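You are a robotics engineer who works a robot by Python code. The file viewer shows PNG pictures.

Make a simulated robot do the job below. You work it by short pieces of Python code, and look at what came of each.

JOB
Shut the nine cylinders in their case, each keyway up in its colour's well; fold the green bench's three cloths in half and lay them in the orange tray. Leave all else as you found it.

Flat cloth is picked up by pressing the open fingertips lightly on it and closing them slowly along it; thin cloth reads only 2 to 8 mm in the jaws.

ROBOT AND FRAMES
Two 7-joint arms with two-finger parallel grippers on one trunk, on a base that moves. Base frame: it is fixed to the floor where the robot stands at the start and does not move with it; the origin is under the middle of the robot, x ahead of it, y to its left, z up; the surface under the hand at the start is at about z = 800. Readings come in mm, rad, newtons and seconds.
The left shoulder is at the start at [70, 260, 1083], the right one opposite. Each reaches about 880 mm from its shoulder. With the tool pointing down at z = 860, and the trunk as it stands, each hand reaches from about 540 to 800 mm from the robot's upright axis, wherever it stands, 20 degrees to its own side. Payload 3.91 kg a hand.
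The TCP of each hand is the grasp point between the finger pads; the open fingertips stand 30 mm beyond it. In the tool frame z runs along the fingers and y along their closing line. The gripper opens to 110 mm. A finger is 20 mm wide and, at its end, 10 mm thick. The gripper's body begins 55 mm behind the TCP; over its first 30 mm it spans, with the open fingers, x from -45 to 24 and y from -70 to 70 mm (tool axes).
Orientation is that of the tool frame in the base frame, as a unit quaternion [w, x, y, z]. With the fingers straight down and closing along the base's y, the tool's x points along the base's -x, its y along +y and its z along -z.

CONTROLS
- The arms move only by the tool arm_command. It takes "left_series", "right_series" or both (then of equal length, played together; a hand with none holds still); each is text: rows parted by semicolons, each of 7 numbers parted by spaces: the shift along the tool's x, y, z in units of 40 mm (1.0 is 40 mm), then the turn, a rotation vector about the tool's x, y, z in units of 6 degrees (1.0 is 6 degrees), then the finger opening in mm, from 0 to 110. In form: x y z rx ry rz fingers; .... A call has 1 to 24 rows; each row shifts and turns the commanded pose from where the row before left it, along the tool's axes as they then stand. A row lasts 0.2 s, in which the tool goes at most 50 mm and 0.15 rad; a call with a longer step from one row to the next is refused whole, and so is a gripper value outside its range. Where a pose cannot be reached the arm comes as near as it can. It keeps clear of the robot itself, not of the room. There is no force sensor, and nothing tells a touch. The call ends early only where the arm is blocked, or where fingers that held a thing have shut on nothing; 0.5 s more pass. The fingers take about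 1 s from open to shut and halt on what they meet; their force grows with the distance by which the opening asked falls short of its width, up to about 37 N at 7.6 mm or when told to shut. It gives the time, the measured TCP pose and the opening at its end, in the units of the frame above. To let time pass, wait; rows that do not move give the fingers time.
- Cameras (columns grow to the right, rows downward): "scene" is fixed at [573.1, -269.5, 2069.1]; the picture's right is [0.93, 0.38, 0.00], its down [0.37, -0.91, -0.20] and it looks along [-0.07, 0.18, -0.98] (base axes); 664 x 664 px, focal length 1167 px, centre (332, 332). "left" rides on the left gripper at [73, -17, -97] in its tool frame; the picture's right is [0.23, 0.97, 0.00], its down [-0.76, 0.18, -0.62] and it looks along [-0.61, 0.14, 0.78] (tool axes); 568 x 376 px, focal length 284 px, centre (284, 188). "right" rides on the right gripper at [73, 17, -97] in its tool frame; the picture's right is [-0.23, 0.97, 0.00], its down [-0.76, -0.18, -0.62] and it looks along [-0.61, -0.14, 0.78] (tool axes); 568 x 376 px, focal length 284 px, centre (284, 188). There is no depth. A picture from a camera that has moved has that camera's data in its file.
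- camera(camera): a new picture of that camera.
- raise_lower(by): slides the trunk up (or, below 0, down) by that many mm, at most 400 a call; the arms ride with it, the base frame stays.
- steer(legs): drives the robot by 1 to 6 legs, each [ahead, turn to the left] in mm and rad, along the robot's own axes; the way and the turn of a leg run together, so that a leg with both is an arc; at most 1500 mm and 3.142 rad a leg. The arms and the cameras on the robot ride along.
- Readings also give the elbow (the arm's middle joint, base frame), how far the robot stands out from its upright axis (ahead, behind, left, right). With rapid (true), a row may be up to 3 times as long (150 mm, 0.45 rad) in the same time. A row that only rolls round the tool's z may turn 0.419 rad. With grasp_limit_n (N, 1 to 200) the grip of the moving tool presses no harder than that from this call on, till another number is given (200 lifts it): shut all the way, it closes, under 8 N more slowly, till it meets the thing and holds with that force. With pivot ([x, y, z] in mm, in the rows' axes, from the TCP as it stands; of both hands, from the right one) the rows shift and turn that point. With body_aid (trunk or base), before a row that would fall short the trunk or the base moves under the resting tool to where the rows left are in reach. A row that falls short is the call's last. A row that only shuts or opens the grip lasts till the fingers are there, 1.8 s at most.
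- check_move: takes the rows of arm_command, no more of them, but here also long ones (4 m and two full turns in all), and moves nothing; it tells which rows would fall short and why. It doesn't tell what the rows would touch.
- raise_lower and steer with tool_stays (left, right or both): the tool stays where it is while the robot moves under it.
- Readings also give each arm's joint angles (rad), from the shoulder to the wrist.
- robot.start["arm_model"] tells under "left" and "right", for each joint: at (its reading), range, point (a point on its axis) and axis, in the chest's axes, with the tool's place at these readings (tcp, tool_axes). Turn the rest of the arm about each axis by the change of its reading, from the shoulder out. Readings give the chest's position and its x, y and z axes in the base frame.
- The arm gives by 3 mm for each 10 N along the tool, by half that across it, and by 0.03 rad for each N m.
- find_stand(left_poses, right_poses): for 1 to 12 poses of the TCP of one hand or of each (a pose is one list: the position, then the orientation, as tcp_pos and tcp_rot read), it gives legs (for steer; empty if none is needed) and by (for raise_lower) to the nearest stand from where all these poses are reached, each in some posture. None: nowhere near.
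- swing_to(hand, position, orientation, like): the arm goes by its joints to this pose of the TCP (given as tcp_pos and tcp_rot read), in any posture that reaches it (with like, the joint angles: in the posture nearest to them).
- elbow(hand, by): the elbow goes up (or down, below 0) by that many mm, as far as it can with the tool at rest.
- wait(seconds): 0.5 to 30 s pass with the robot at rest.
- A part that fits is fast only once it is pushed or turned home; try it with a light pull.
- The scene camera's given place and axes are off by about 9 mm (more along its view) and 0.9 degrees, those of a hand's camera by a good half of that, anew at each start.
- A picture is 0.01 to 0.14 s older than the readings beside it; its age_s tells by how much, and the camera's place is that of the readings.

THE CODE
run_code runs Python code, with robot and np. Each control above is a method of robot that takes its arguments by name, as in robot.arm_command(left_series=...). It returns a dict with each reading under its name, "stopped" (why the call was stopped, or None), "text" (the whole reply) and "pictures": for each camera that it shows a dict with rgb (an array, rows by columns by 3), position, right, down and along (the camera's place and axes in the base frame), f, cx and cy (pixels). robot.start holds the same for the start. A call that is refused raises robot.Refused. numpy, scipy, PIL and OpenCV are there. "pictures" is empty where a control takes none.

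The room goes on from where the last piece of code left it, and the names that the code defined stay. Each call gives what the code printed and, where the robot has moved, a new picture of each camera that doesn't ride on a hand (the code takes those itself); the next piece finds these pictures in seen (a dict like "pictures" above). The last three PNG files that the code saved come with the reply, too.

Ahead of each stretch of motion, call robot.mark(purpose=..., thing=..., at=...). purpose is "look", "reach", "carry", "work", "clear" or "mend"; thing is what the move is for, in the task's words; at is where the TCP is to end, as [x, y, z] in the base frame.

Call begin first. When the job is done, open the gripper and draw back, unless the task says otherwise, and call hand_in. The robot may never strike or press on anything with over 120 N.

Request:
begin()

```text
The code runs in /workdir/runs/start0.
clock: 0.0
left_tcp_pos: [370.6, 111.6, 1016.0]
left_tcp_rot: [0.0, 0.0, 1.0, 0.001]
left_grip_width: 110.0
left_joint angles: [2.543, 0.26, -2.065, 2.25, -0.815, 0.607, -2.723]
left_elbow: [292.0, 331.0, 1383.0]
right_tcp_pos: [569.3, -303.6, 968.6]
right_tcp_rot: [-0.001, 0.0, 1.0, 0.0]
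right_grip_width: 110.0
right_joint angles: [2.204, 0.51, -2.236, 1.564, -1.255, 0.546, 2.527]
right_elbow: [357.0, -423.0, 1271.1]
trunk travel left (down, up): [-593.0, 347.0]
robot x, y, heading: [3.4, 1.0, 0.002]
stands out: [620.0, 280.0, 410.0, 510.0]
chest position: [0.2, 0.0, 1083.3]
chest axes: [[1.0, 0.0, -0.0002], [0.0, 1.0, 0.0001], [0.0002, -0.0001, 1.0]]
at 0 s; pictures: scene
```

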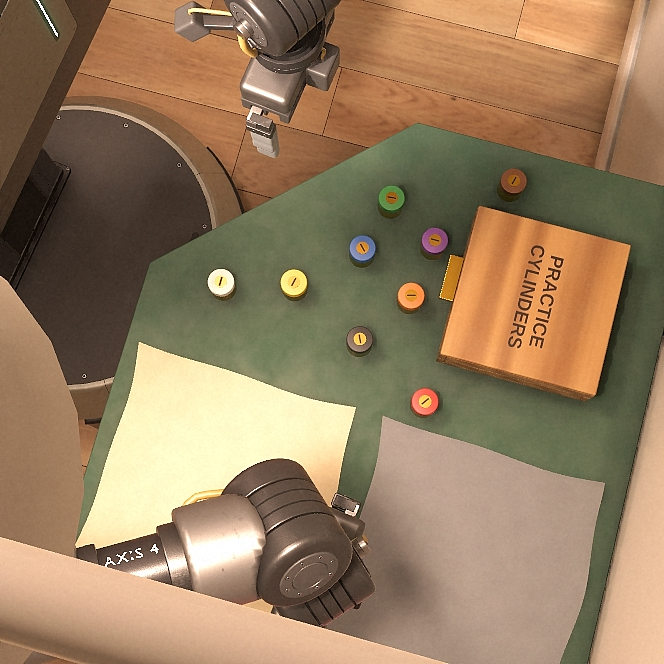

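```python
import json
from PIL import Image
print({k:(v if k not in('pictures',) else None) for k,v in robot.start.items()})
def save(p,name,scale=1):
    im=Image.fromarray(p['rgb'])
    if scale!=1: im=im.resize((int(im.width*scale),int(im.height*scale)),Image.LANCZOS)
    im.save(name)
S0=robot.start['pictures']['scene']
r=robot.camera(camera='left'); print(r['text']); L0=r['pictures']['left']; save(L0,'l.png',2)
r=robot.camera(camera='right'); R0=r['pictures']['right']; save(R0,'r.png',2)
save(S0,'s.png',2)
print({k:v for k,v in L0.items() if k!='rgb'})
print({k:v for k,v in S0.items() if k!='rgb'})
```

```text
{'stopped': None, 'text': 'clock: 0.0\nleft_tcp_pos: [370.6, 111.6, 1016.0]\nleft_tcp_rot: [0.0, 0.0, 1.0, 0.001]\nleft_grip_width: 110.0\nleft_joint angles: [2.543, 0.26, -2.065, 2.25, -0.815, 0.607, -2.723]\nleft_elbow: [292.0, 331.0, 1383.0]\nright_tcp_pos: [569.3, -303.6, 968.6]\nright_tcp_rot: [-0.001, 0.0, 1.0, 0.0]\nright_grip_width: 110.0\nright_joint angles: [2.204, 0.51, -2.236, 1.564, -1.255, 0.546, 2.527]\nright_elbow: [357.0, -423.0, 1271.1]\ntrunk travel left (down, up): [-593.0, 347.0]\nrobot x, y, heading: [3.4, 1.0, 0.002]\nstands out: [620.0, 280.0, 410.0, 510.0]\nchest position: [0.2, 0.0, 1083.3]\nchest axes: [[1.0, 0.0, -0.0002], [0.0, 1.0, 0.0001], [0.0002, -0.0001, 1.0]]', 'clock': 0.0, 'left_tcp_pos': [370.6, 111.6, 1016.0], 'left_tcp_rot': [0.0, 0.0, 1.0, 0.001], 'left_grip_width': 110.0, 'left_joint angles': [2.543, 0.26, -2.065, 2.25, -0.815, 0.607, -2.723], 'left_elbow': [292.0, 331.0, 1383.0], 'right_tcp_pos': [569.3, -303.6, 968.6], 'right_tcp_rot': [-0.001, 0.0, 1.0, 0.0], 'right_grip_width': 110.0, 'right_joint angles': [2.204, 0.51, -2.236, 1.564, -1.255, 0.546, 2.527], 'right_elbow': [357.0, -423.0, 1271.1], 'trunk travel left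 (down, up)': [-593.0, 347.0], 'robot x, y, heading': [3.4, 1.0, 0.002], 'stands out': [620.0, 280.0, 410.0, 510.0], 'chest position': [0.2, 0.0, 1083.3], 'chest axes': [[1.0, 0.0, -0.0002], [0.0, 1.0, 0.0001], [0.0002, -0.0001, 1.0]], 'pictures': None, 'arm_model': {'left': {'at': [2.54277, 0.25953, -2.06507, 2.24921, -0.81472, 0.60807, -2.72324], 'range': [[-1.15192, 2.96706], [-0.40143, 2.56563], [-2.56563, 2.56563], [0.03491, 2.51327], [-1.46608, 1.46608], [-2.00713, 2.00713], [-3.00197, 3.00197]], 'point': [[69.8, 187.9, 0.1], [69.8, 260.2, 0.1], [131.6, 289.4, 90.7], [292.0, 331.0, 299.7], [329.7, 129.5, 186.6], [370.2, 111.6, 122.9], [370.2, 111.6, 67.9]], 'axis': [[0.0, -1.0, 0.0001], [-0.8261, 0.0, 0.5635], [-0.5446, -0.2567, -0.7985], [0.6587, 0.4585, -0.5966], [-0.7498, 0.3341, -0.571], [0.4064, 0.9137, 0.0009], [0.0, -0.001, 1.0]], 'slides': [False, False, False, False, False, False, False], 'tcp': [370.2, 111.7, -67.1], 'tool_axes': [[-1.0, 0.0001, 0.0], [0.0001, 1.0, 0.001], [0.0, 0.001, -1.0]]}, 'right': {'at': [2.20505, 0.50981, -2.23612, 1.56364, -1.25524, 0.54646, 2.52636], 'range': [[-1.15192, 2.96706], [-0.40143, 2.56563], [-2.56563, 2.56563], [0.03491, 2.51327], [-1.46608, 1.46608], [-2.00713, 2.00713], [-3.00197, 3.00197]], 'point': [[69.8, -187.7, 0.1], [69.8, -260.1, 0.1], [149.6, -315.5, 58.8], [356.8, -423.4, 187.5], [536.3, -280.2, 141.9], [569.1, -303.5, 75.6], [569.1, -303.5, 20.6]], 'axis': [[0.0, -1.0, 0.0001], [0.5927, -0.0001, -0.8054], [0.703, -0.488, 0.5174], [-0.2236, 0.5389, 0.8121], [0.6982, -0.4929, 0.5193], [0.5771, 0.8167, -0.0008], [-0.0009, -0.0003, -1.0]], 'slides': [False, False, False, False, False, False, False], 'tcp': [568.9, -303.5, -114.4], 'tool_axes': [[-1.0, 0.0001, 0.0009], [0.0001, 1.0, -0.0003], [-0.0009, -0.0003,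 -1.0]]}}}
taken
{'position': array([ 298.3,   95.1, 1112.9]), 'right': array([-2.266e-01,  9.740e-01,  9.000e-04]), 'down': array([0.7618, 0.1767, 0.6232]), 'along': array([ 0.6068,  0.1419, -0.7821]), 'f': 284.4, 'cx': 284.0, 'cy': 188.0, 'age_s': 0.088}
{'position': array([ 573.1, -269.5, 2069.1]), 'right': array([0.9254, 0.3789, 0.    ]), 'down': array([ 0.3715, -0.9073, -0.1971]), 'along': array([-0.0747,  0.1824, -0.9804]), 'f': 1166.9, 'cx': 332.0, 'cy': 332.0, 'age_s': 0.11}
at 0 s; pictures: l.png, r.png, s.png
```

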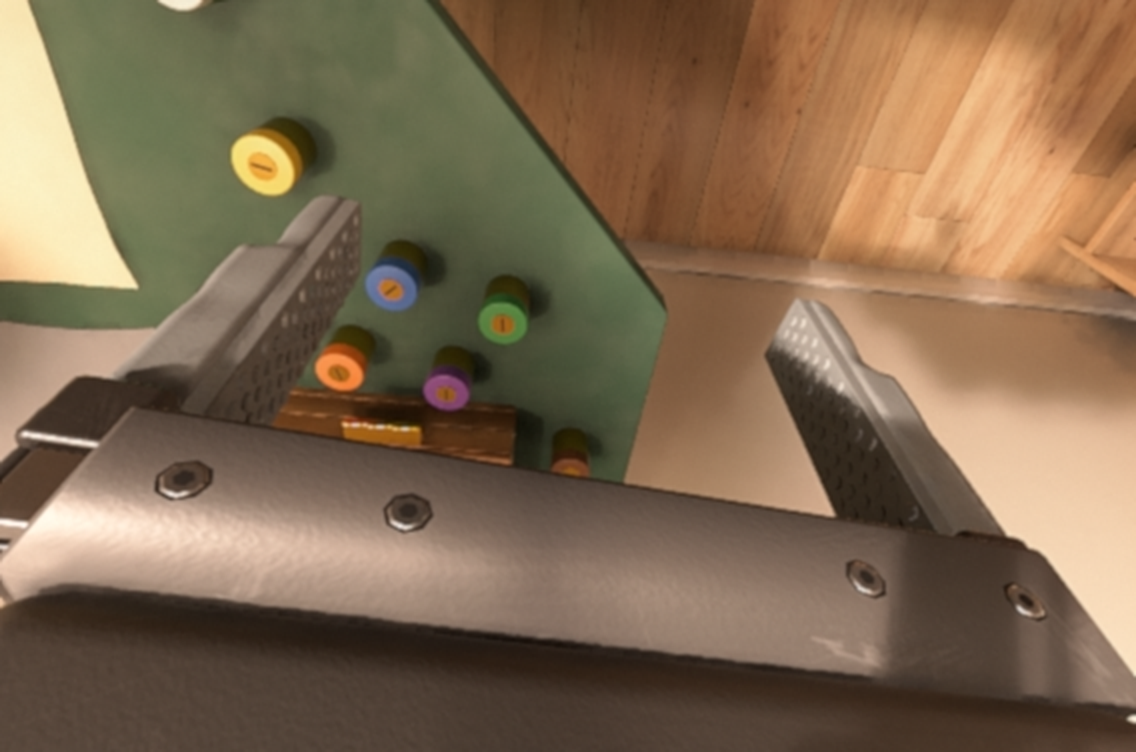

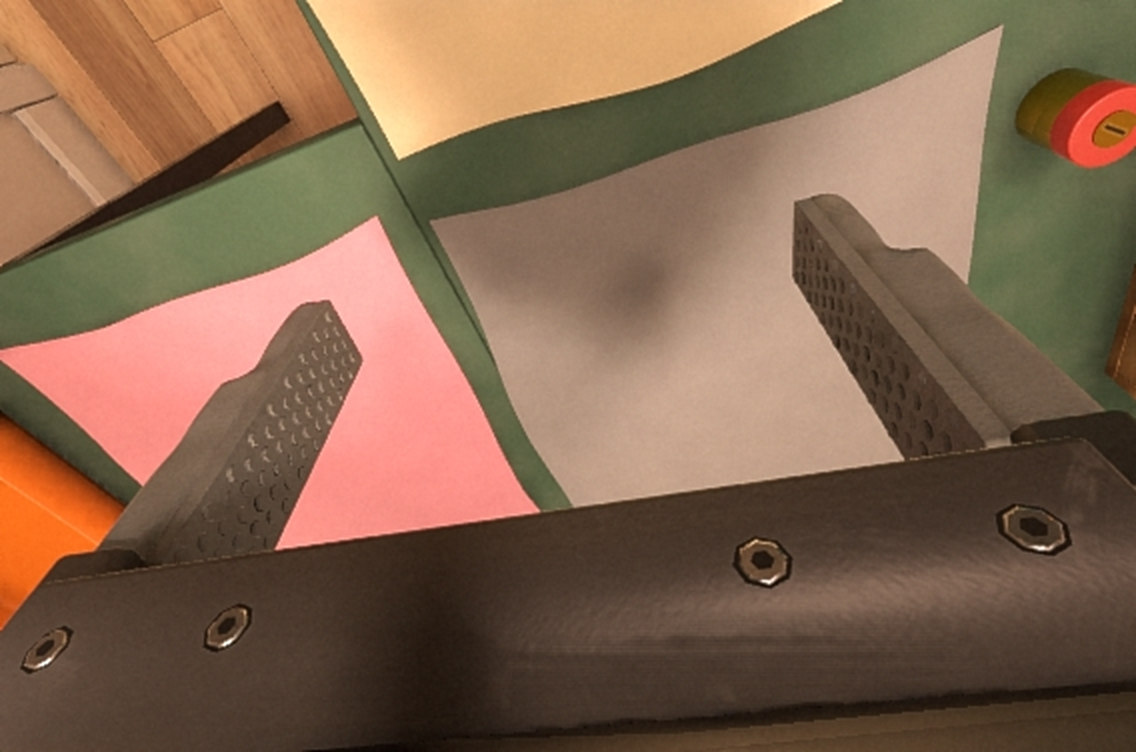

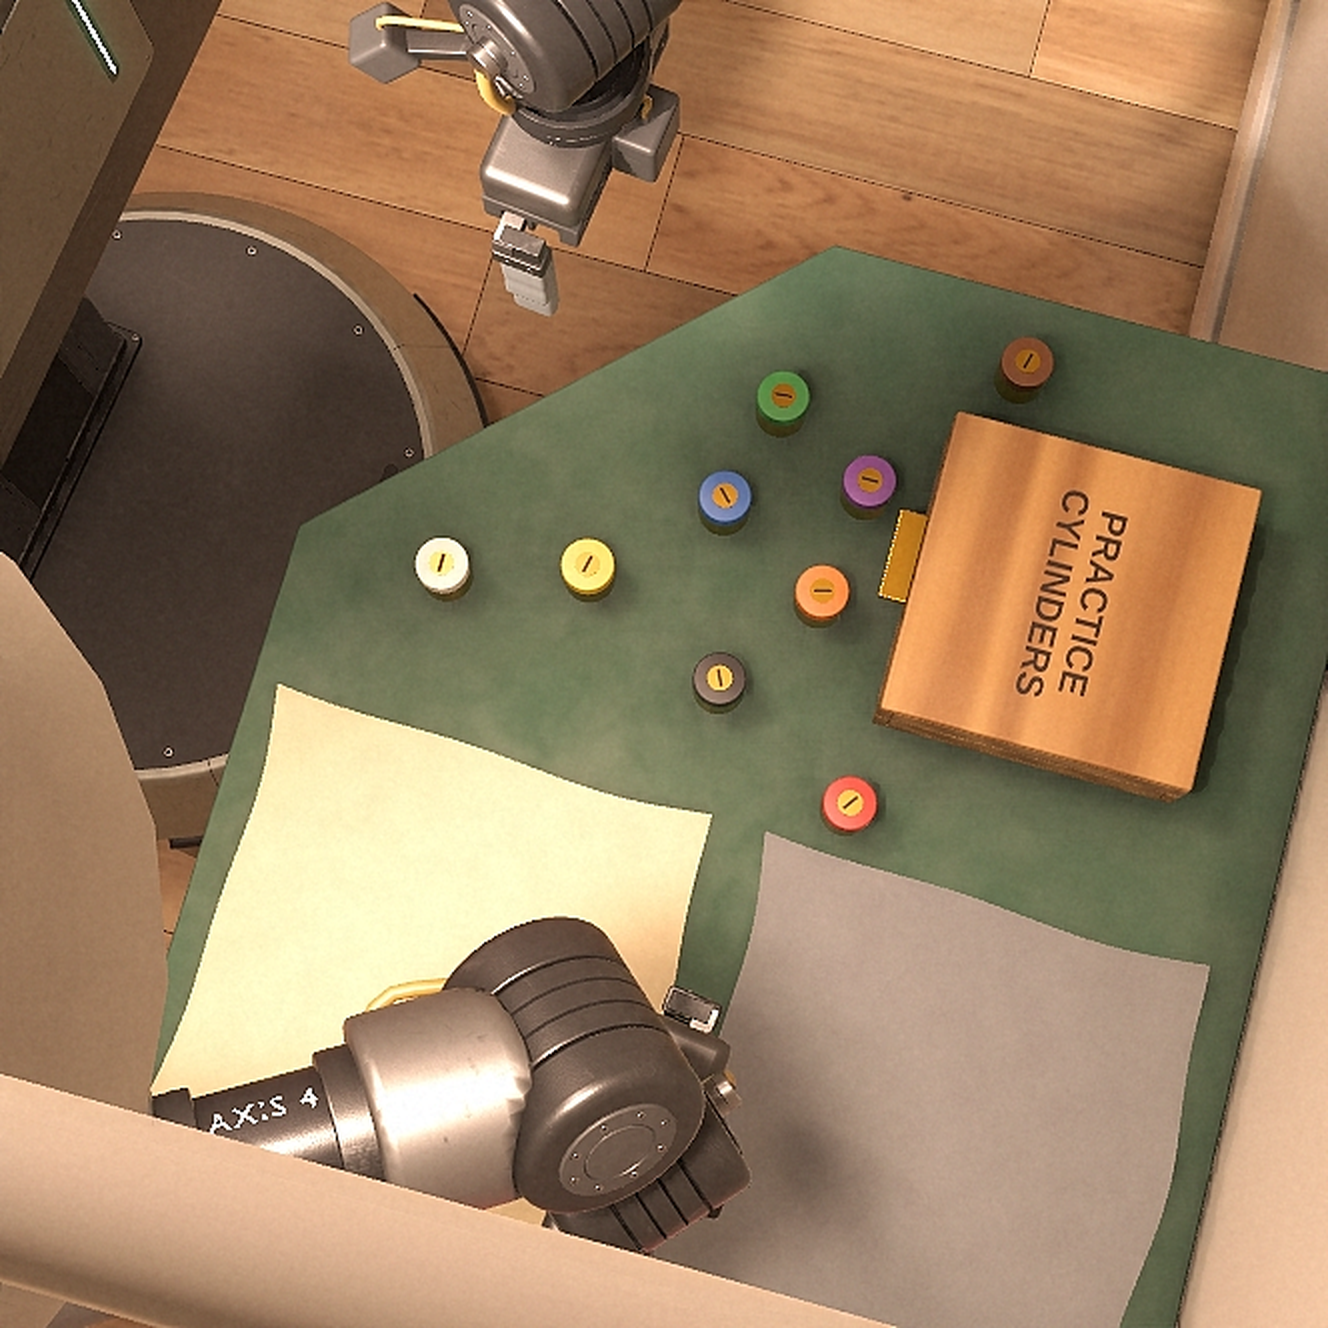

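```python
import cv2
from scipy.spatial.transform import Rotation as Rot
def ray(p,u,v):
    return np.array(p['along'])+np.array(p['right'])*(u-p['cx'])/p['f']+np.array(p['down'])*(v-p['cy'])/p['f']
def bp(p,u,v,z):
    d=ray(p,u,v); o=np.array(p['position']); return o+d*(z-o[2])/d[2]
def proj(p,X):
    X=np.asarray(X,float); d=X-np.array(p['position'])
    w=d@np.array(p['along'])
    return np.stack([p['cx']+p['f']*(d@np.array(p['right']))/w, p['cy']+p['f']*(d@np.array(p['down']))/w],-1)
def ortho(p,x0,x1,y0,y1,z,s=1.0,grid=50,name=None):
    # image: up = +x, left = +y
    H=int((x1-x0)*s); W=int((y1-y0)*s)
    xs=x1-(np.arange(H)+.5)/s; ys=y1-(np.arange(W)+.5)/s
    X=np.stack(np.meshgrid(xs,ys,indexing='ij')+[np.full((H,W),float(z))] if isinstance(np.meshgrid(xs,ys),list) else list(np.meshgrid(xs,ys,indexing='ij'))+[np.full((H,W),float(z))],-1)
    uv=proj(p,X).astype(np.float32)
    w=(X-np.array(p['position']))@np.array(p['along'])
    uv[w<=0]=-10
    im=cv2.remap(p['rgb'],uv[...,0]-.5,uv[...,1]-.5,cv2.INTER_CUBIC)
    im=np.ascontiguousarray(im)
    if grid:
        ov=im.copy()
        for x in np.arange(np.ceil(x0/grid)*grid,x1,grid):
            r=int((x1-x)*s); cv2.line(ov,(0,r),(W,r),(0,255,255),1); cv2.putText(im,str(int(x)),(2,r-2),0,0.4,(255,255,255),1); cv2.putText(ov,str(int(x)),(2,r-2),0,0.4,(255,255,255),1)
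        for y in np.arange(np.ceil(y0/grid)*grid,y1,grid):
            c=int((y1-y)*s); cv2.line(ov,(c,0),(c,H),(0,255,255),1); cv2.putText(im,str(int(y)),(c+2,12),0,0.4,(255,255,255),1); cv2.putText(ov,str(int(y)),(c+2,12),0,0.4,(255,255,255),1)
        im=cv2.addWeighted(im,0.7,ov,0.3,0)
    if name: Image.fromarray(im).save(name)
    return im
ortho(S0,100,1000,-500,400,800,1.3,name='s.png')
ortho(R0,100,1000,-1100,100,800,1.1,name='r.png')
ortho(L0,100,1100,-300,600,800,1.2,name='l.png');
```

```text
at 0 s; pictures: s.png, r.png, l.png
```

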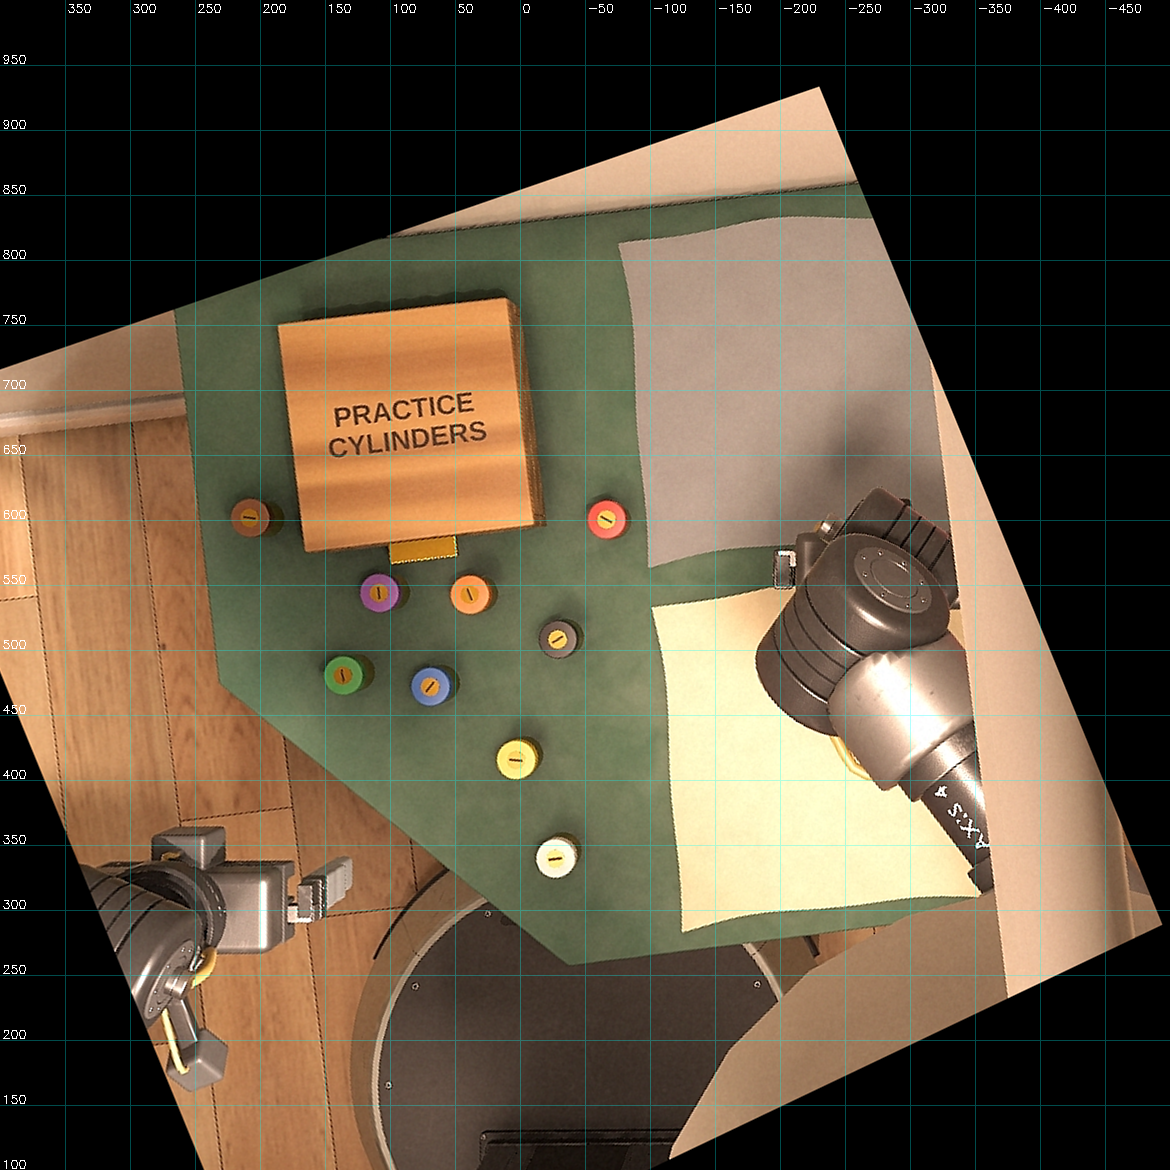

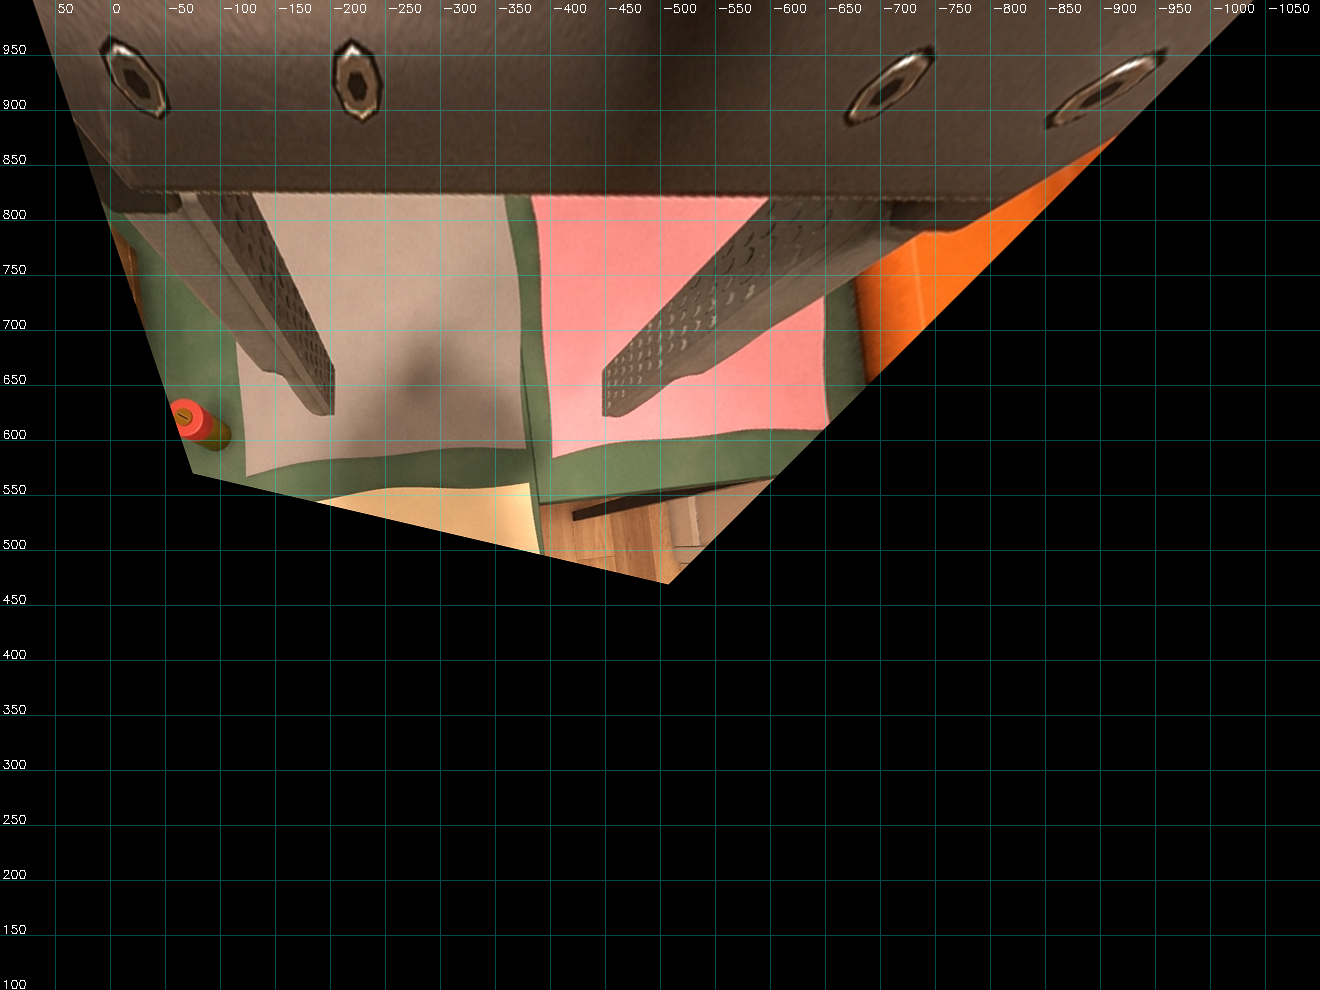

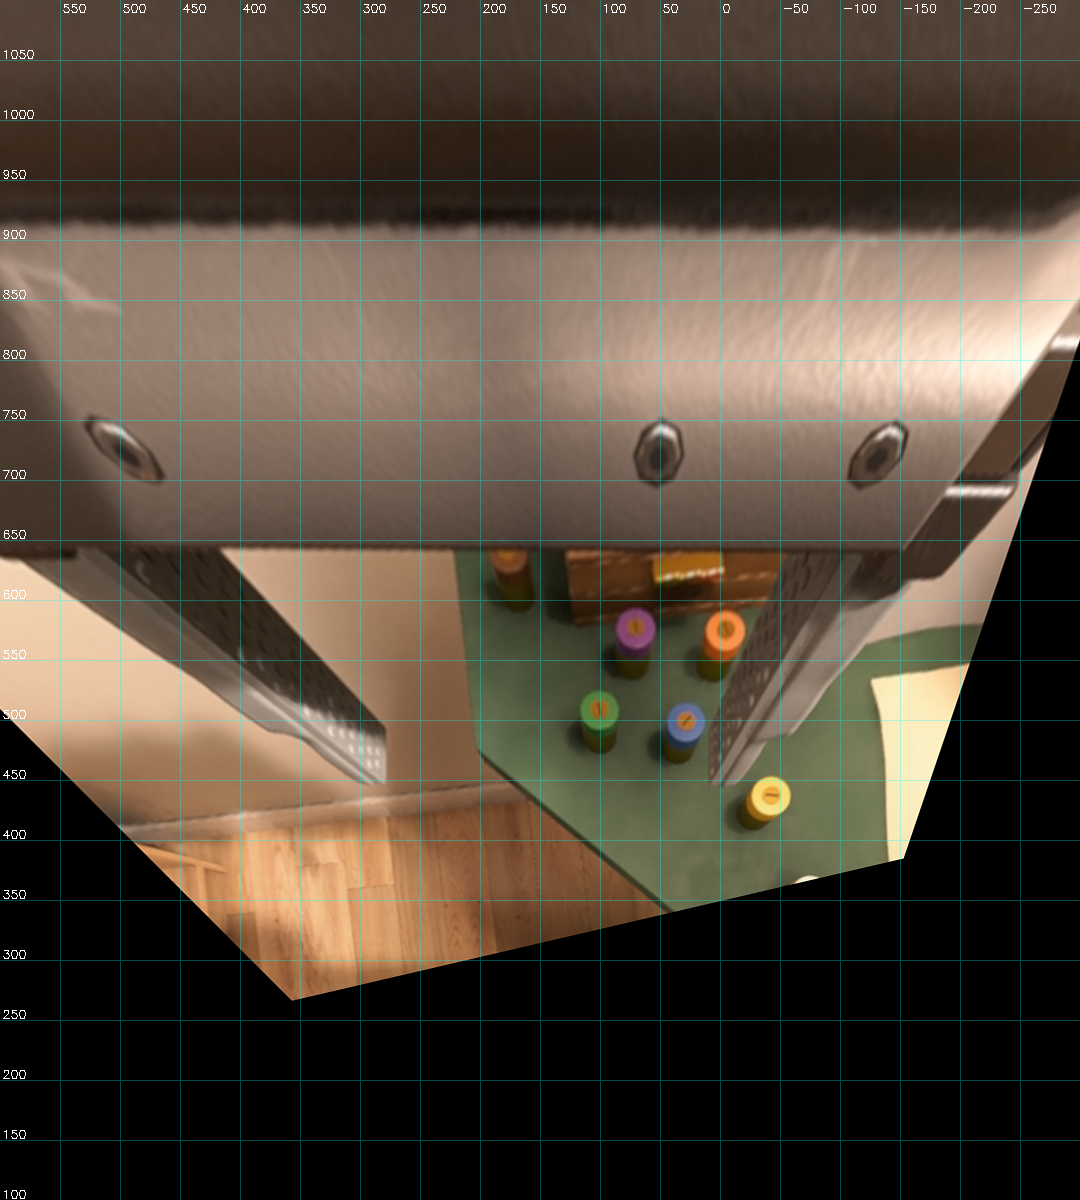

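```python
def crop(p,u0,v0,u1,v1,s,name,grid=10,pts=None):
    rgb=p['rgb'] if isinstance(p,dict) else p
    im=cv2.resize(rgb[v0:v1,u0:u1],None,fx=s,fy=s,interpolation=cv2.INTER_CUBIC)
    im=np.ascontiguousarray(im)
    if grid:
        for u in range((u0//grid+1)*grid,u1,grid):
            cv2.line(im,(int((u-u0)*s),0),(int((u-u0)*s),6),(0,255,255),1)
            if u%(2*grid)==0: cv2.putText(im,str(u),(int((u-u0)*s)-12,18),0,0.4,(0,255,255),1)
        for v in range((v0//grid+1)*grid,v1,grid):
            cv2.line(im,(0,int((v-v0)*s)),(6,int((v-v0)*s)),(0,255,255),1)
            if v%(2*grid)==0: cv2.putText(im,str(v),(8,int((v-v0)*s)+4),0,0.4,(0,255,255),1)
    if pts is not None:
        for (u,v) in np.asarray(pts).reshape(-1,2):
            cv2.drawMarker(im,(int(round((u-u0)*s-.5)),int(round((v-v0)*s-.5))),(0,255,255),cv2.MARKER_CROSS,7,1)
    if name: Image.fromarray(im).save(name)
    return im
# average several still pictures to cut the grain
def avg(cam,n=4):
    ps=[robot.camera(camera=cam)['pictures'][cam] for i in range(n)]
    p=dict(ps[-1]); p['rgb']=np.mean([q['rgb'].astype(float) for q in ps],0).round().astype(np.uint8); return p
S0=avg('scene');L0=avg('left');R0=avg('right')
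crop(S0,340,150,650,430,4,'s.png')
crop(L0,50,0,350,260,4,'l.png')
crop(S0,190,60,340,320,5,'s2.png');
```

```text
at 0 s; pictures: s.png, l.png, s2.png
```

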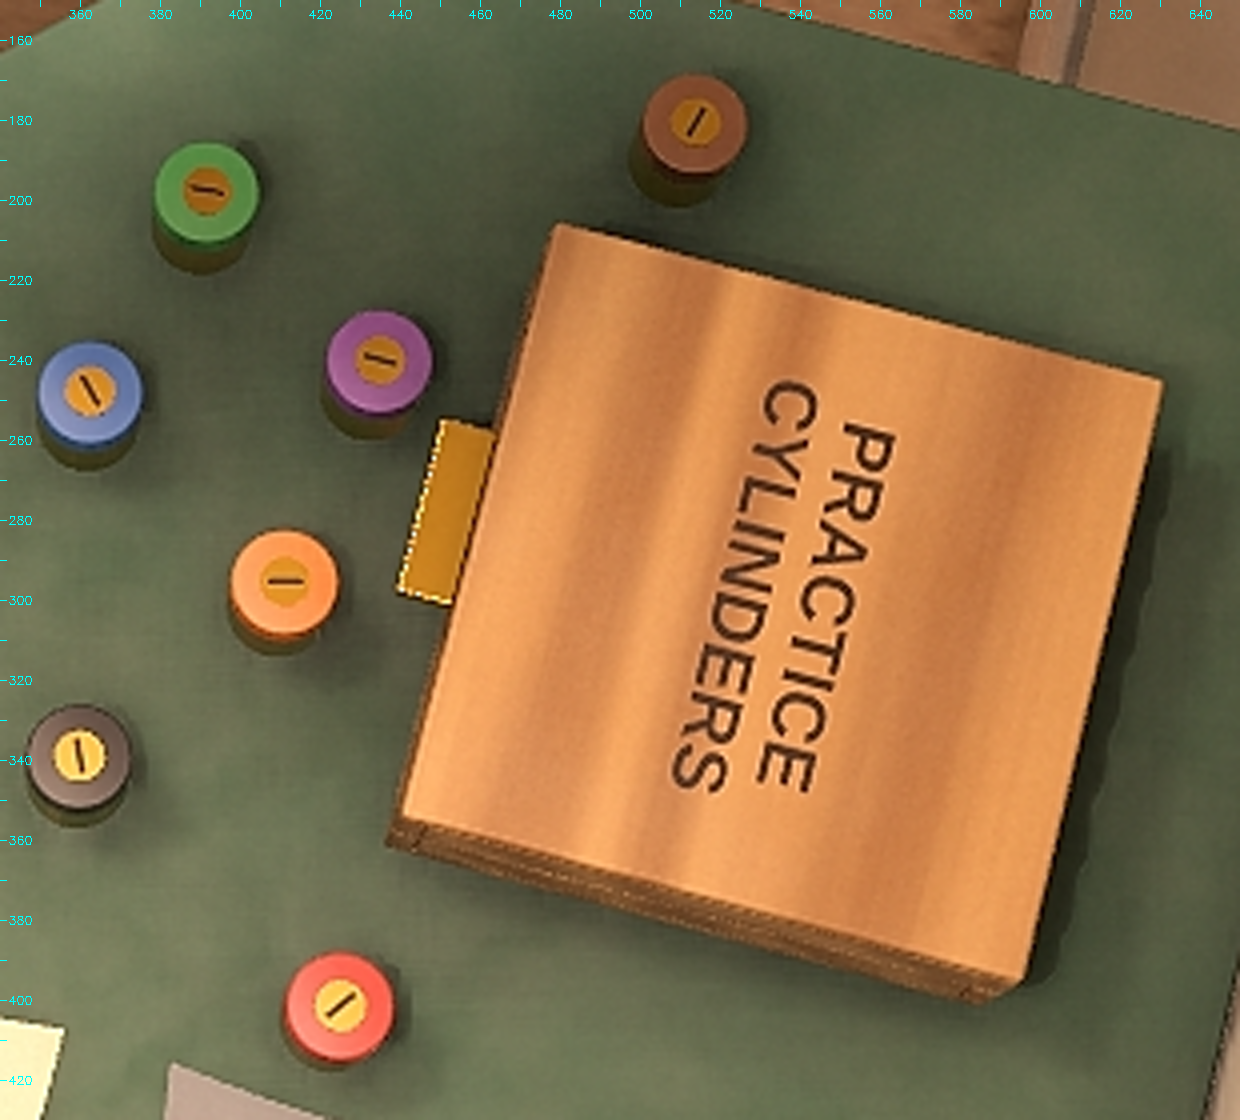

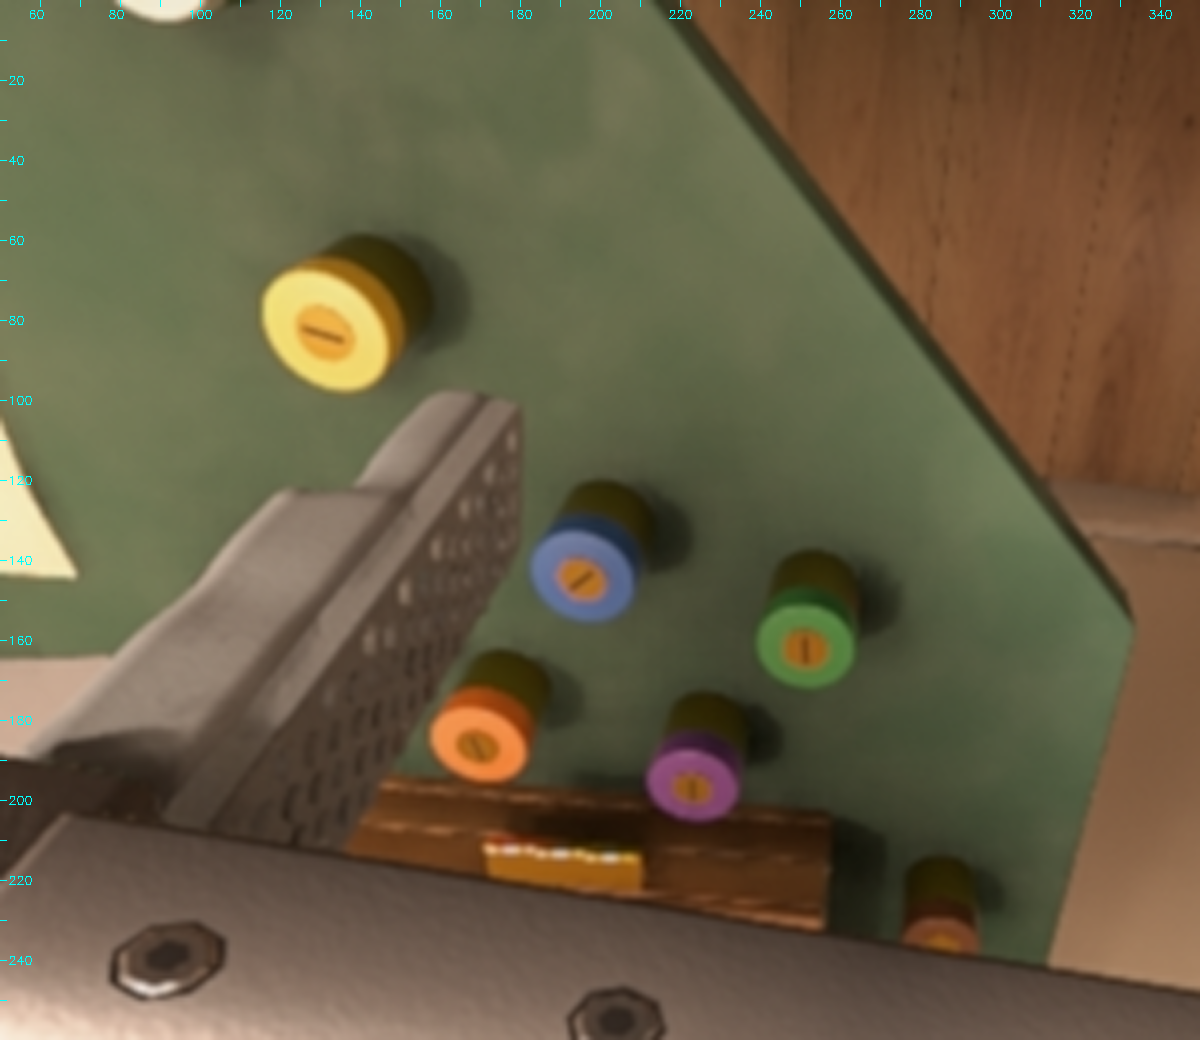

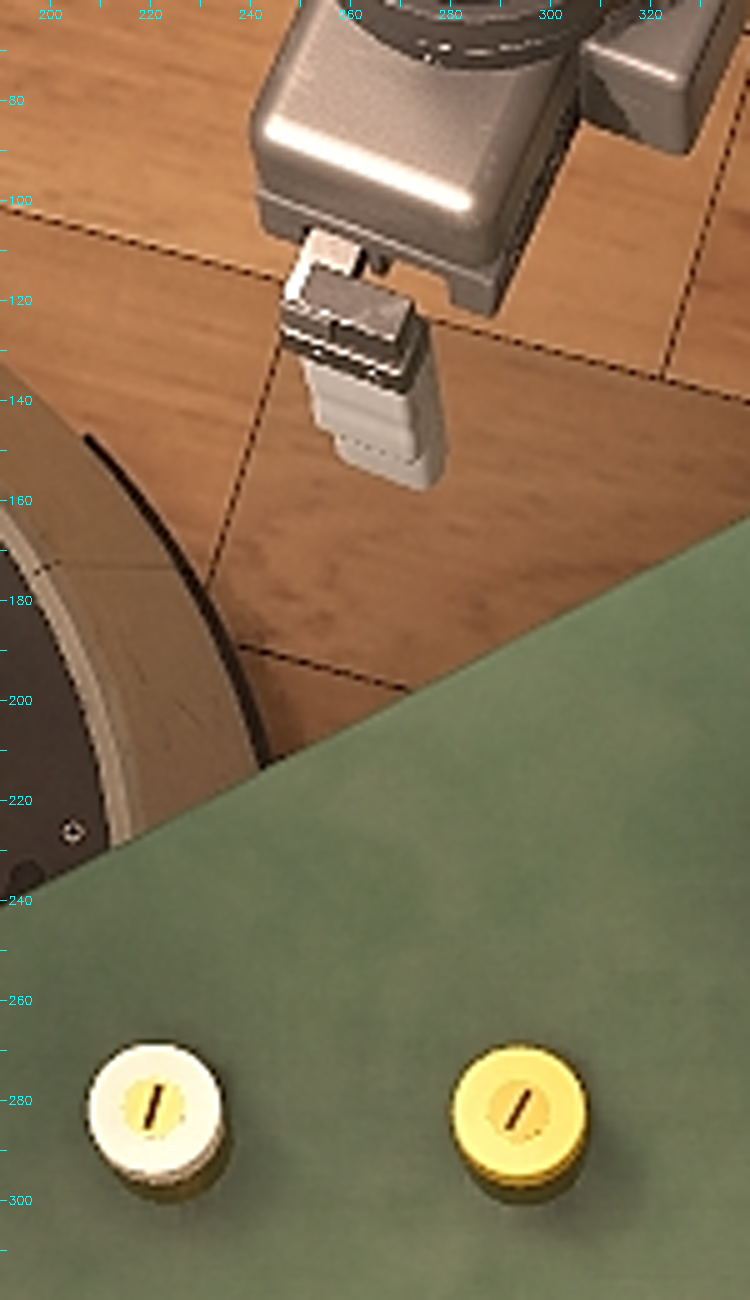

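```python
crop(R0,380,0,568,160,6,'r.png')
crop(R0,130,50,280,200,7,'r2.png')
a=crop(S0,335,385,405,435,8,None); b=crop(S0,385,100,455,150,8,None); c=crop(S0,115,320,185,370,8,None); d=crop(S0,570,460,640,510,8,None)
e=crop(L0,365,135,435,185,8,None); f=crop(L0,130,85,200,135,8,None)
Image.fromarray(np.vstack([np.hstack([a,b]),np.hstack([c,d]),np.hstack([e,f])])).save('s.png')
```

```text
at 0 s; pictures: r.png, r2.png, s.png
```

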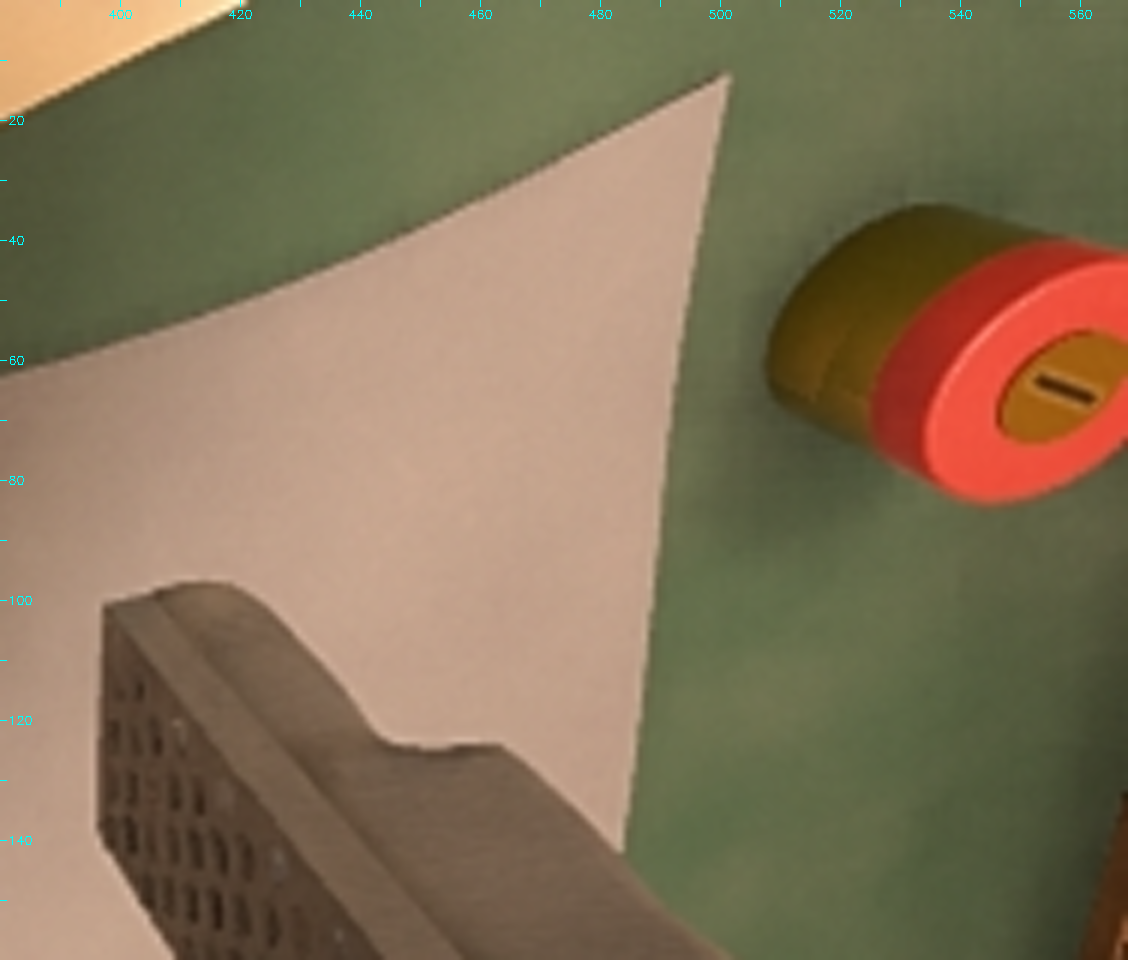

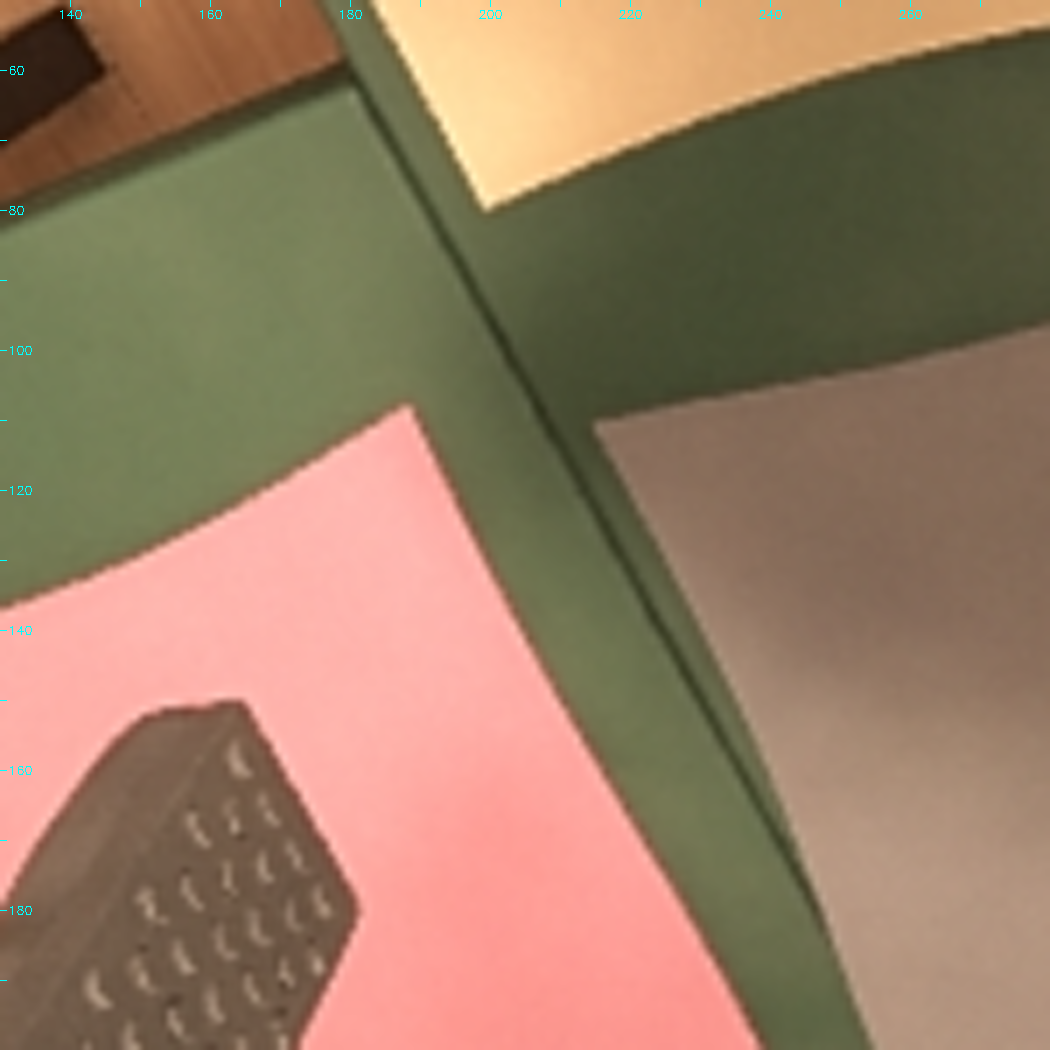

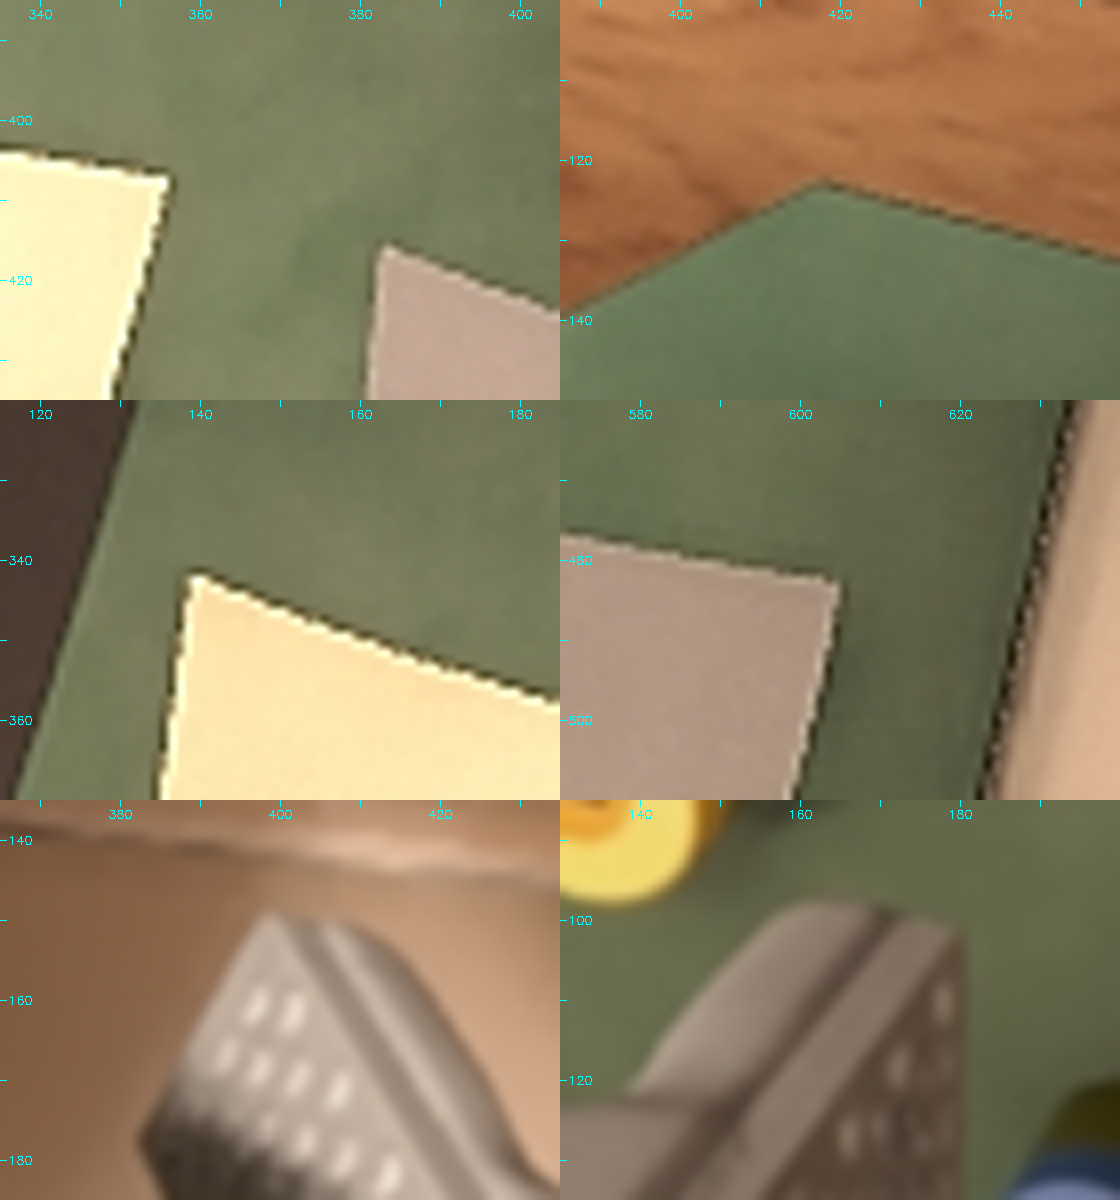

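```python
from scipy.optimize import least_squares
def Rq(q): return Rot.from_quat([q[1],q[2],q[3],q[0]]).as_matrix()
def qR(R):
    q=Rot.from_matrix(R).as_quat(); return [float(q[3]),float(q[0]),float(q[1]),float(q[2])]
def camR(p):
    M=np.array([p['right'],p['down'],p['along']],float).T
    U,_,V=np.linalg.svd(M); return U@V
CAL={'scene':np.zeros(6),'left':np.zeros(6),'right':np.zeros(6)}
def corr(p,cam,c=None):
    c=CAL[cam] if c is None else c
    R=camR(p); R2=R@Rot.from_rotvec(c[3:]).as_matrix()
    q=dict(p); q['position']=np.array(p['position'])+R@c[:3]; q['right'],q['down'],q['along']=R2.T
    return q
st=robot.start
def tool2w(pos,rot,x): return np.array(pos)+Rq(rot)@np.array(x,float)
OBS=[] # (cam,pic,name,uv,sigma)
def add(cam,p,d,s=0.5):
    for k,v in d.items(): OBS.append((cam,{a:b for a,b in p.items() if a!='rgb'},k,np.array(v,float),s))
add('scene',S0,dict(c_green=(391.75,197.5),c_brown=(514,180.5),c_purple=(435,240),c_blue=(362.75,247.75),c_orange=(411.25,295.25),c_black=(360,338.75),c_red=(425,401.25),c_white=(220.8,281.4),c_yellow=(293.6,281.8),
   t_yFL=(356.25,407.25),t_gNL=(382.75,415.6),t_bench=(417.75,122.6),t_yNL=(138.75,341.6),t_gFL=(605.1,482.9)),0.4)
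add('left',L0,dict(c_yellow=(130.75,83.5),c_blue=(195.5,145),c_green=(251.25,162.5),c_orange=(169.5,186.5),c_purple=(223.25,197.25),t_yFL=(69.5,144.5),t_bench=(333.5,156.25)),0.5)
add('right',R0,dict(t_gNL=(501.8,12.2),c_red=(557.5,64.7)),0.6)
FIX=[] # (cam,pic,X,uv,sigma)
for cam,p,lst in (('right',R0,[((10,55,30),(397.3,100.7)),((-10,55,30),(396.3,138.3)),((10,-55,30),(164.7,150)),((-10,-55,30),(181.4,180))]),('left',L0,[((10,55,30),(398.5,149)),((-10,55,30),(382.1,177.5)),((10,-55,30),(180.4,101))])):
    for x,uv in lst:
        X=tool2w(st[cam+'_tcp_pos'],st[cam+'_tcp_rot'],x); print(cam,x,proj(p,X).round(1),uv)
        FIX.append((cam,p,X,np.array(uv),1.5))
for x,uv in (((10,-65,30),(257.4,152)),((-10,-65,30),(275.6,158.4))):
    X=tool2w(st['left_tcp_pos'],st['left_tcp_rot'],x); print('scene',proj(S0,X).round(1),uv); FIX.append(('scene',S0,X,np.array(uv),1.5))
PTS={}; ZZ={'t':800.,'c':835.}; ZPRI={'t':(800,5)}
def BA(verbose=True):
    names=sorted({o[2] for o in OBS}); groups=sorted({n.split('_')[0] for n in names if n[0]!='f'})
    for n in names:
        if n not in PTS:
            o=[o for o in OBS if o[2]==n][0]; PTS[n]=bp(corr(o[1],o[0]),*o[3],ZZ.get(n.split('_')[0],830))
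    for g in groups: ZZ.setdefault(g,830.)
    x0=np.concatenate([CAL[c] for c in CAL]+[[ZZ[g] for g in groups]]+[PTS[n] for n in names])
    ng=len(groups); idx={n:i for i,n in enumerate(names)}
    def unpack(x):
        return {c:x[6*i:6*i+6] for i,c in enumerate(CAL)},dict(zip(groups,x[18:18+ng])),x[18+ng:].reshape(-1,3)
    Rs=[camR(o[1]) for o in OBS]; Rf=[camR(o[1]) for o in FIX]
    def pr(p,R,c,dR,X):
        d=dR.T@(R.T@(X-p['position'])-c[:3]); return np.array([p['cx']+p['f']*d[0]/d[2],p['cy']+p['f']*d[1]/d[2]])
    def res(x):
        C,Z,P=unpack(x); r=[]; dR={c:Rot.from_rotvec(C[c][3:]).as_matrix() for c in C}
        for (cam,p,n,uv,s),R in zip(OBS,Rs): r+=list((pr(p,R,C[cam],dR[cam],P[idx[n]])-uv)/s)
        for (cam,p,X,uv,s),R in zip(FIX,Rf): r+=list((pr(p,R,C[cam],dR[cam],X)-uv)/s)
        for c in C:
            k=1 if c=='scene' else .55
            r+=list(C[c]/(k*np.array([5,5,8,.009,.009,.009])))
        for n in names:
            g=n.split('_')[0]
            r.append((P[idx[n]][2]-Z[g])/0.4 if g in Z else (P[idx[n]][2]-830)/300)
        for g in Z:
            m,s=ZPRI.get(g,(830,200)); r.append((Z[g]-m)/s)
        return np.array(r)
    s=least_squares(res,x0,x_scale='jac',loss='soft_l1',f_scale=2)
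    C,Z,P=unpack(s.x); CAL.update(C); ZZ.update(Z); PTS.update({n:P[idx[n]] for n in names})
    sd=np.sqrt(np.diag(np.linalg.inv(s.jac.T@s.jac))); Cs,Zs,Ps=unpack(sd)
    if verbose:
        r=res(s.x)
        for c in C: print(c,C[c][:3].round(1),np.degrees(C[c][3:]).round(2))
        print({g:(round(Z[g],1),round(Zs[g],1)) for g in Z})
        for n in names: print(n,PTS[n].round(1),Ps[idx[n]].round(1))
        print('big res',[(o[0],o[2],(r[2*i:2*i+2]*o[4]).round(1)) for i,o in enumerate(OBS) if np.abs(r[2*i:2*i+2]).max()>1.5])
        print('fix res',[(r[2*(i+len(OBS)):2*(i+len(OBS))+2]*o[4]).round(1) for i,o in enumerate(FIX)])
BA()
```

```text
right (10, 55, 30) [393.  106.7] (397.3, 100.7)
right (-10, 55, 30) [392.8 143.6] (396.3, 138.3)
right (10, -55, 30) [175.2 153. ] (164.7, 150)
right (-10, -55, 30) [191.6 182.7] (181.4, 180)
left (10, 55, 30) [391.2 151.4] (398.5, 149)
left (-10, 55, 30) [375.  181.4] (382.1, 177.5)
left (10, -55, 30) [172.4 104.9] (180.4, 101)
scene [253.  175.5] (257.4, 152)
scene [272.  182.9] (275.6, 158.4)
scene [ 0.8  0.4 -7.7] [-1.23 -0.22  0.04]
left [-4.3  0.9  0. ] [-0.37  0.22 -0.01]
right [1.4 0.8 8.7] [ 0.08  0.16 -0.26]
{'c': (np.float64(834.0), np.float64(1.4)), 't': (np.float64(798.4), np.float64(1.8))}
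c_black [516.7 -62.6 834. ] [1.  1.  1.5]
c_blue [481.5  32.5 833.9] [0.8 0.9 1.5]
c_brown [607.8 166.7 834. ] [1.2 1.4 1.5]
c_green [490.   97.4 834.1] [0.9 0.9 1.5]
c_orange [550.1   3.1 833.8] [1.  1.  1.5]
c_purple [551.7  70.5 834. ] [1.  1.  1.5]
c_red [606.7 -99.3 834. ] [1.1 1.1 1.5]
c_white [352.3 -61.1 834. ] [0.9 1.  1.5]
c_yellow [426.  -31.4 833.9] [0.8 0.8 1.4]
t_bench [481.7 202.  798.3] [1.1 1.4 1.8]
t_gFL [ 821.1 -103.2  798.4] [1.8 1.8 1.9]
t_gNL [ 570.3 -126.5  798.5] [1.1 1.2 1.8]
t_yFL [ 539.8 -129.2  798.5] [1.1 1.1 1.8]
t_yNL [ 288.5 -152.6  798.4] [1.2 1.3 1.9]
big res []
fix res [array([-0.5, -0.4]), array([-0.2,  1.9]), array([ 0. , -0.9]), array([1.3, 0.9]), array([-0.1, -1.1]), array([-0.6,  0.5]), array([-0.2, -0.2]), array([-0.5, -1.3]), array([ 0.2, -0.3])]
at 0 s; pictures: none, as the robot has not moved
```

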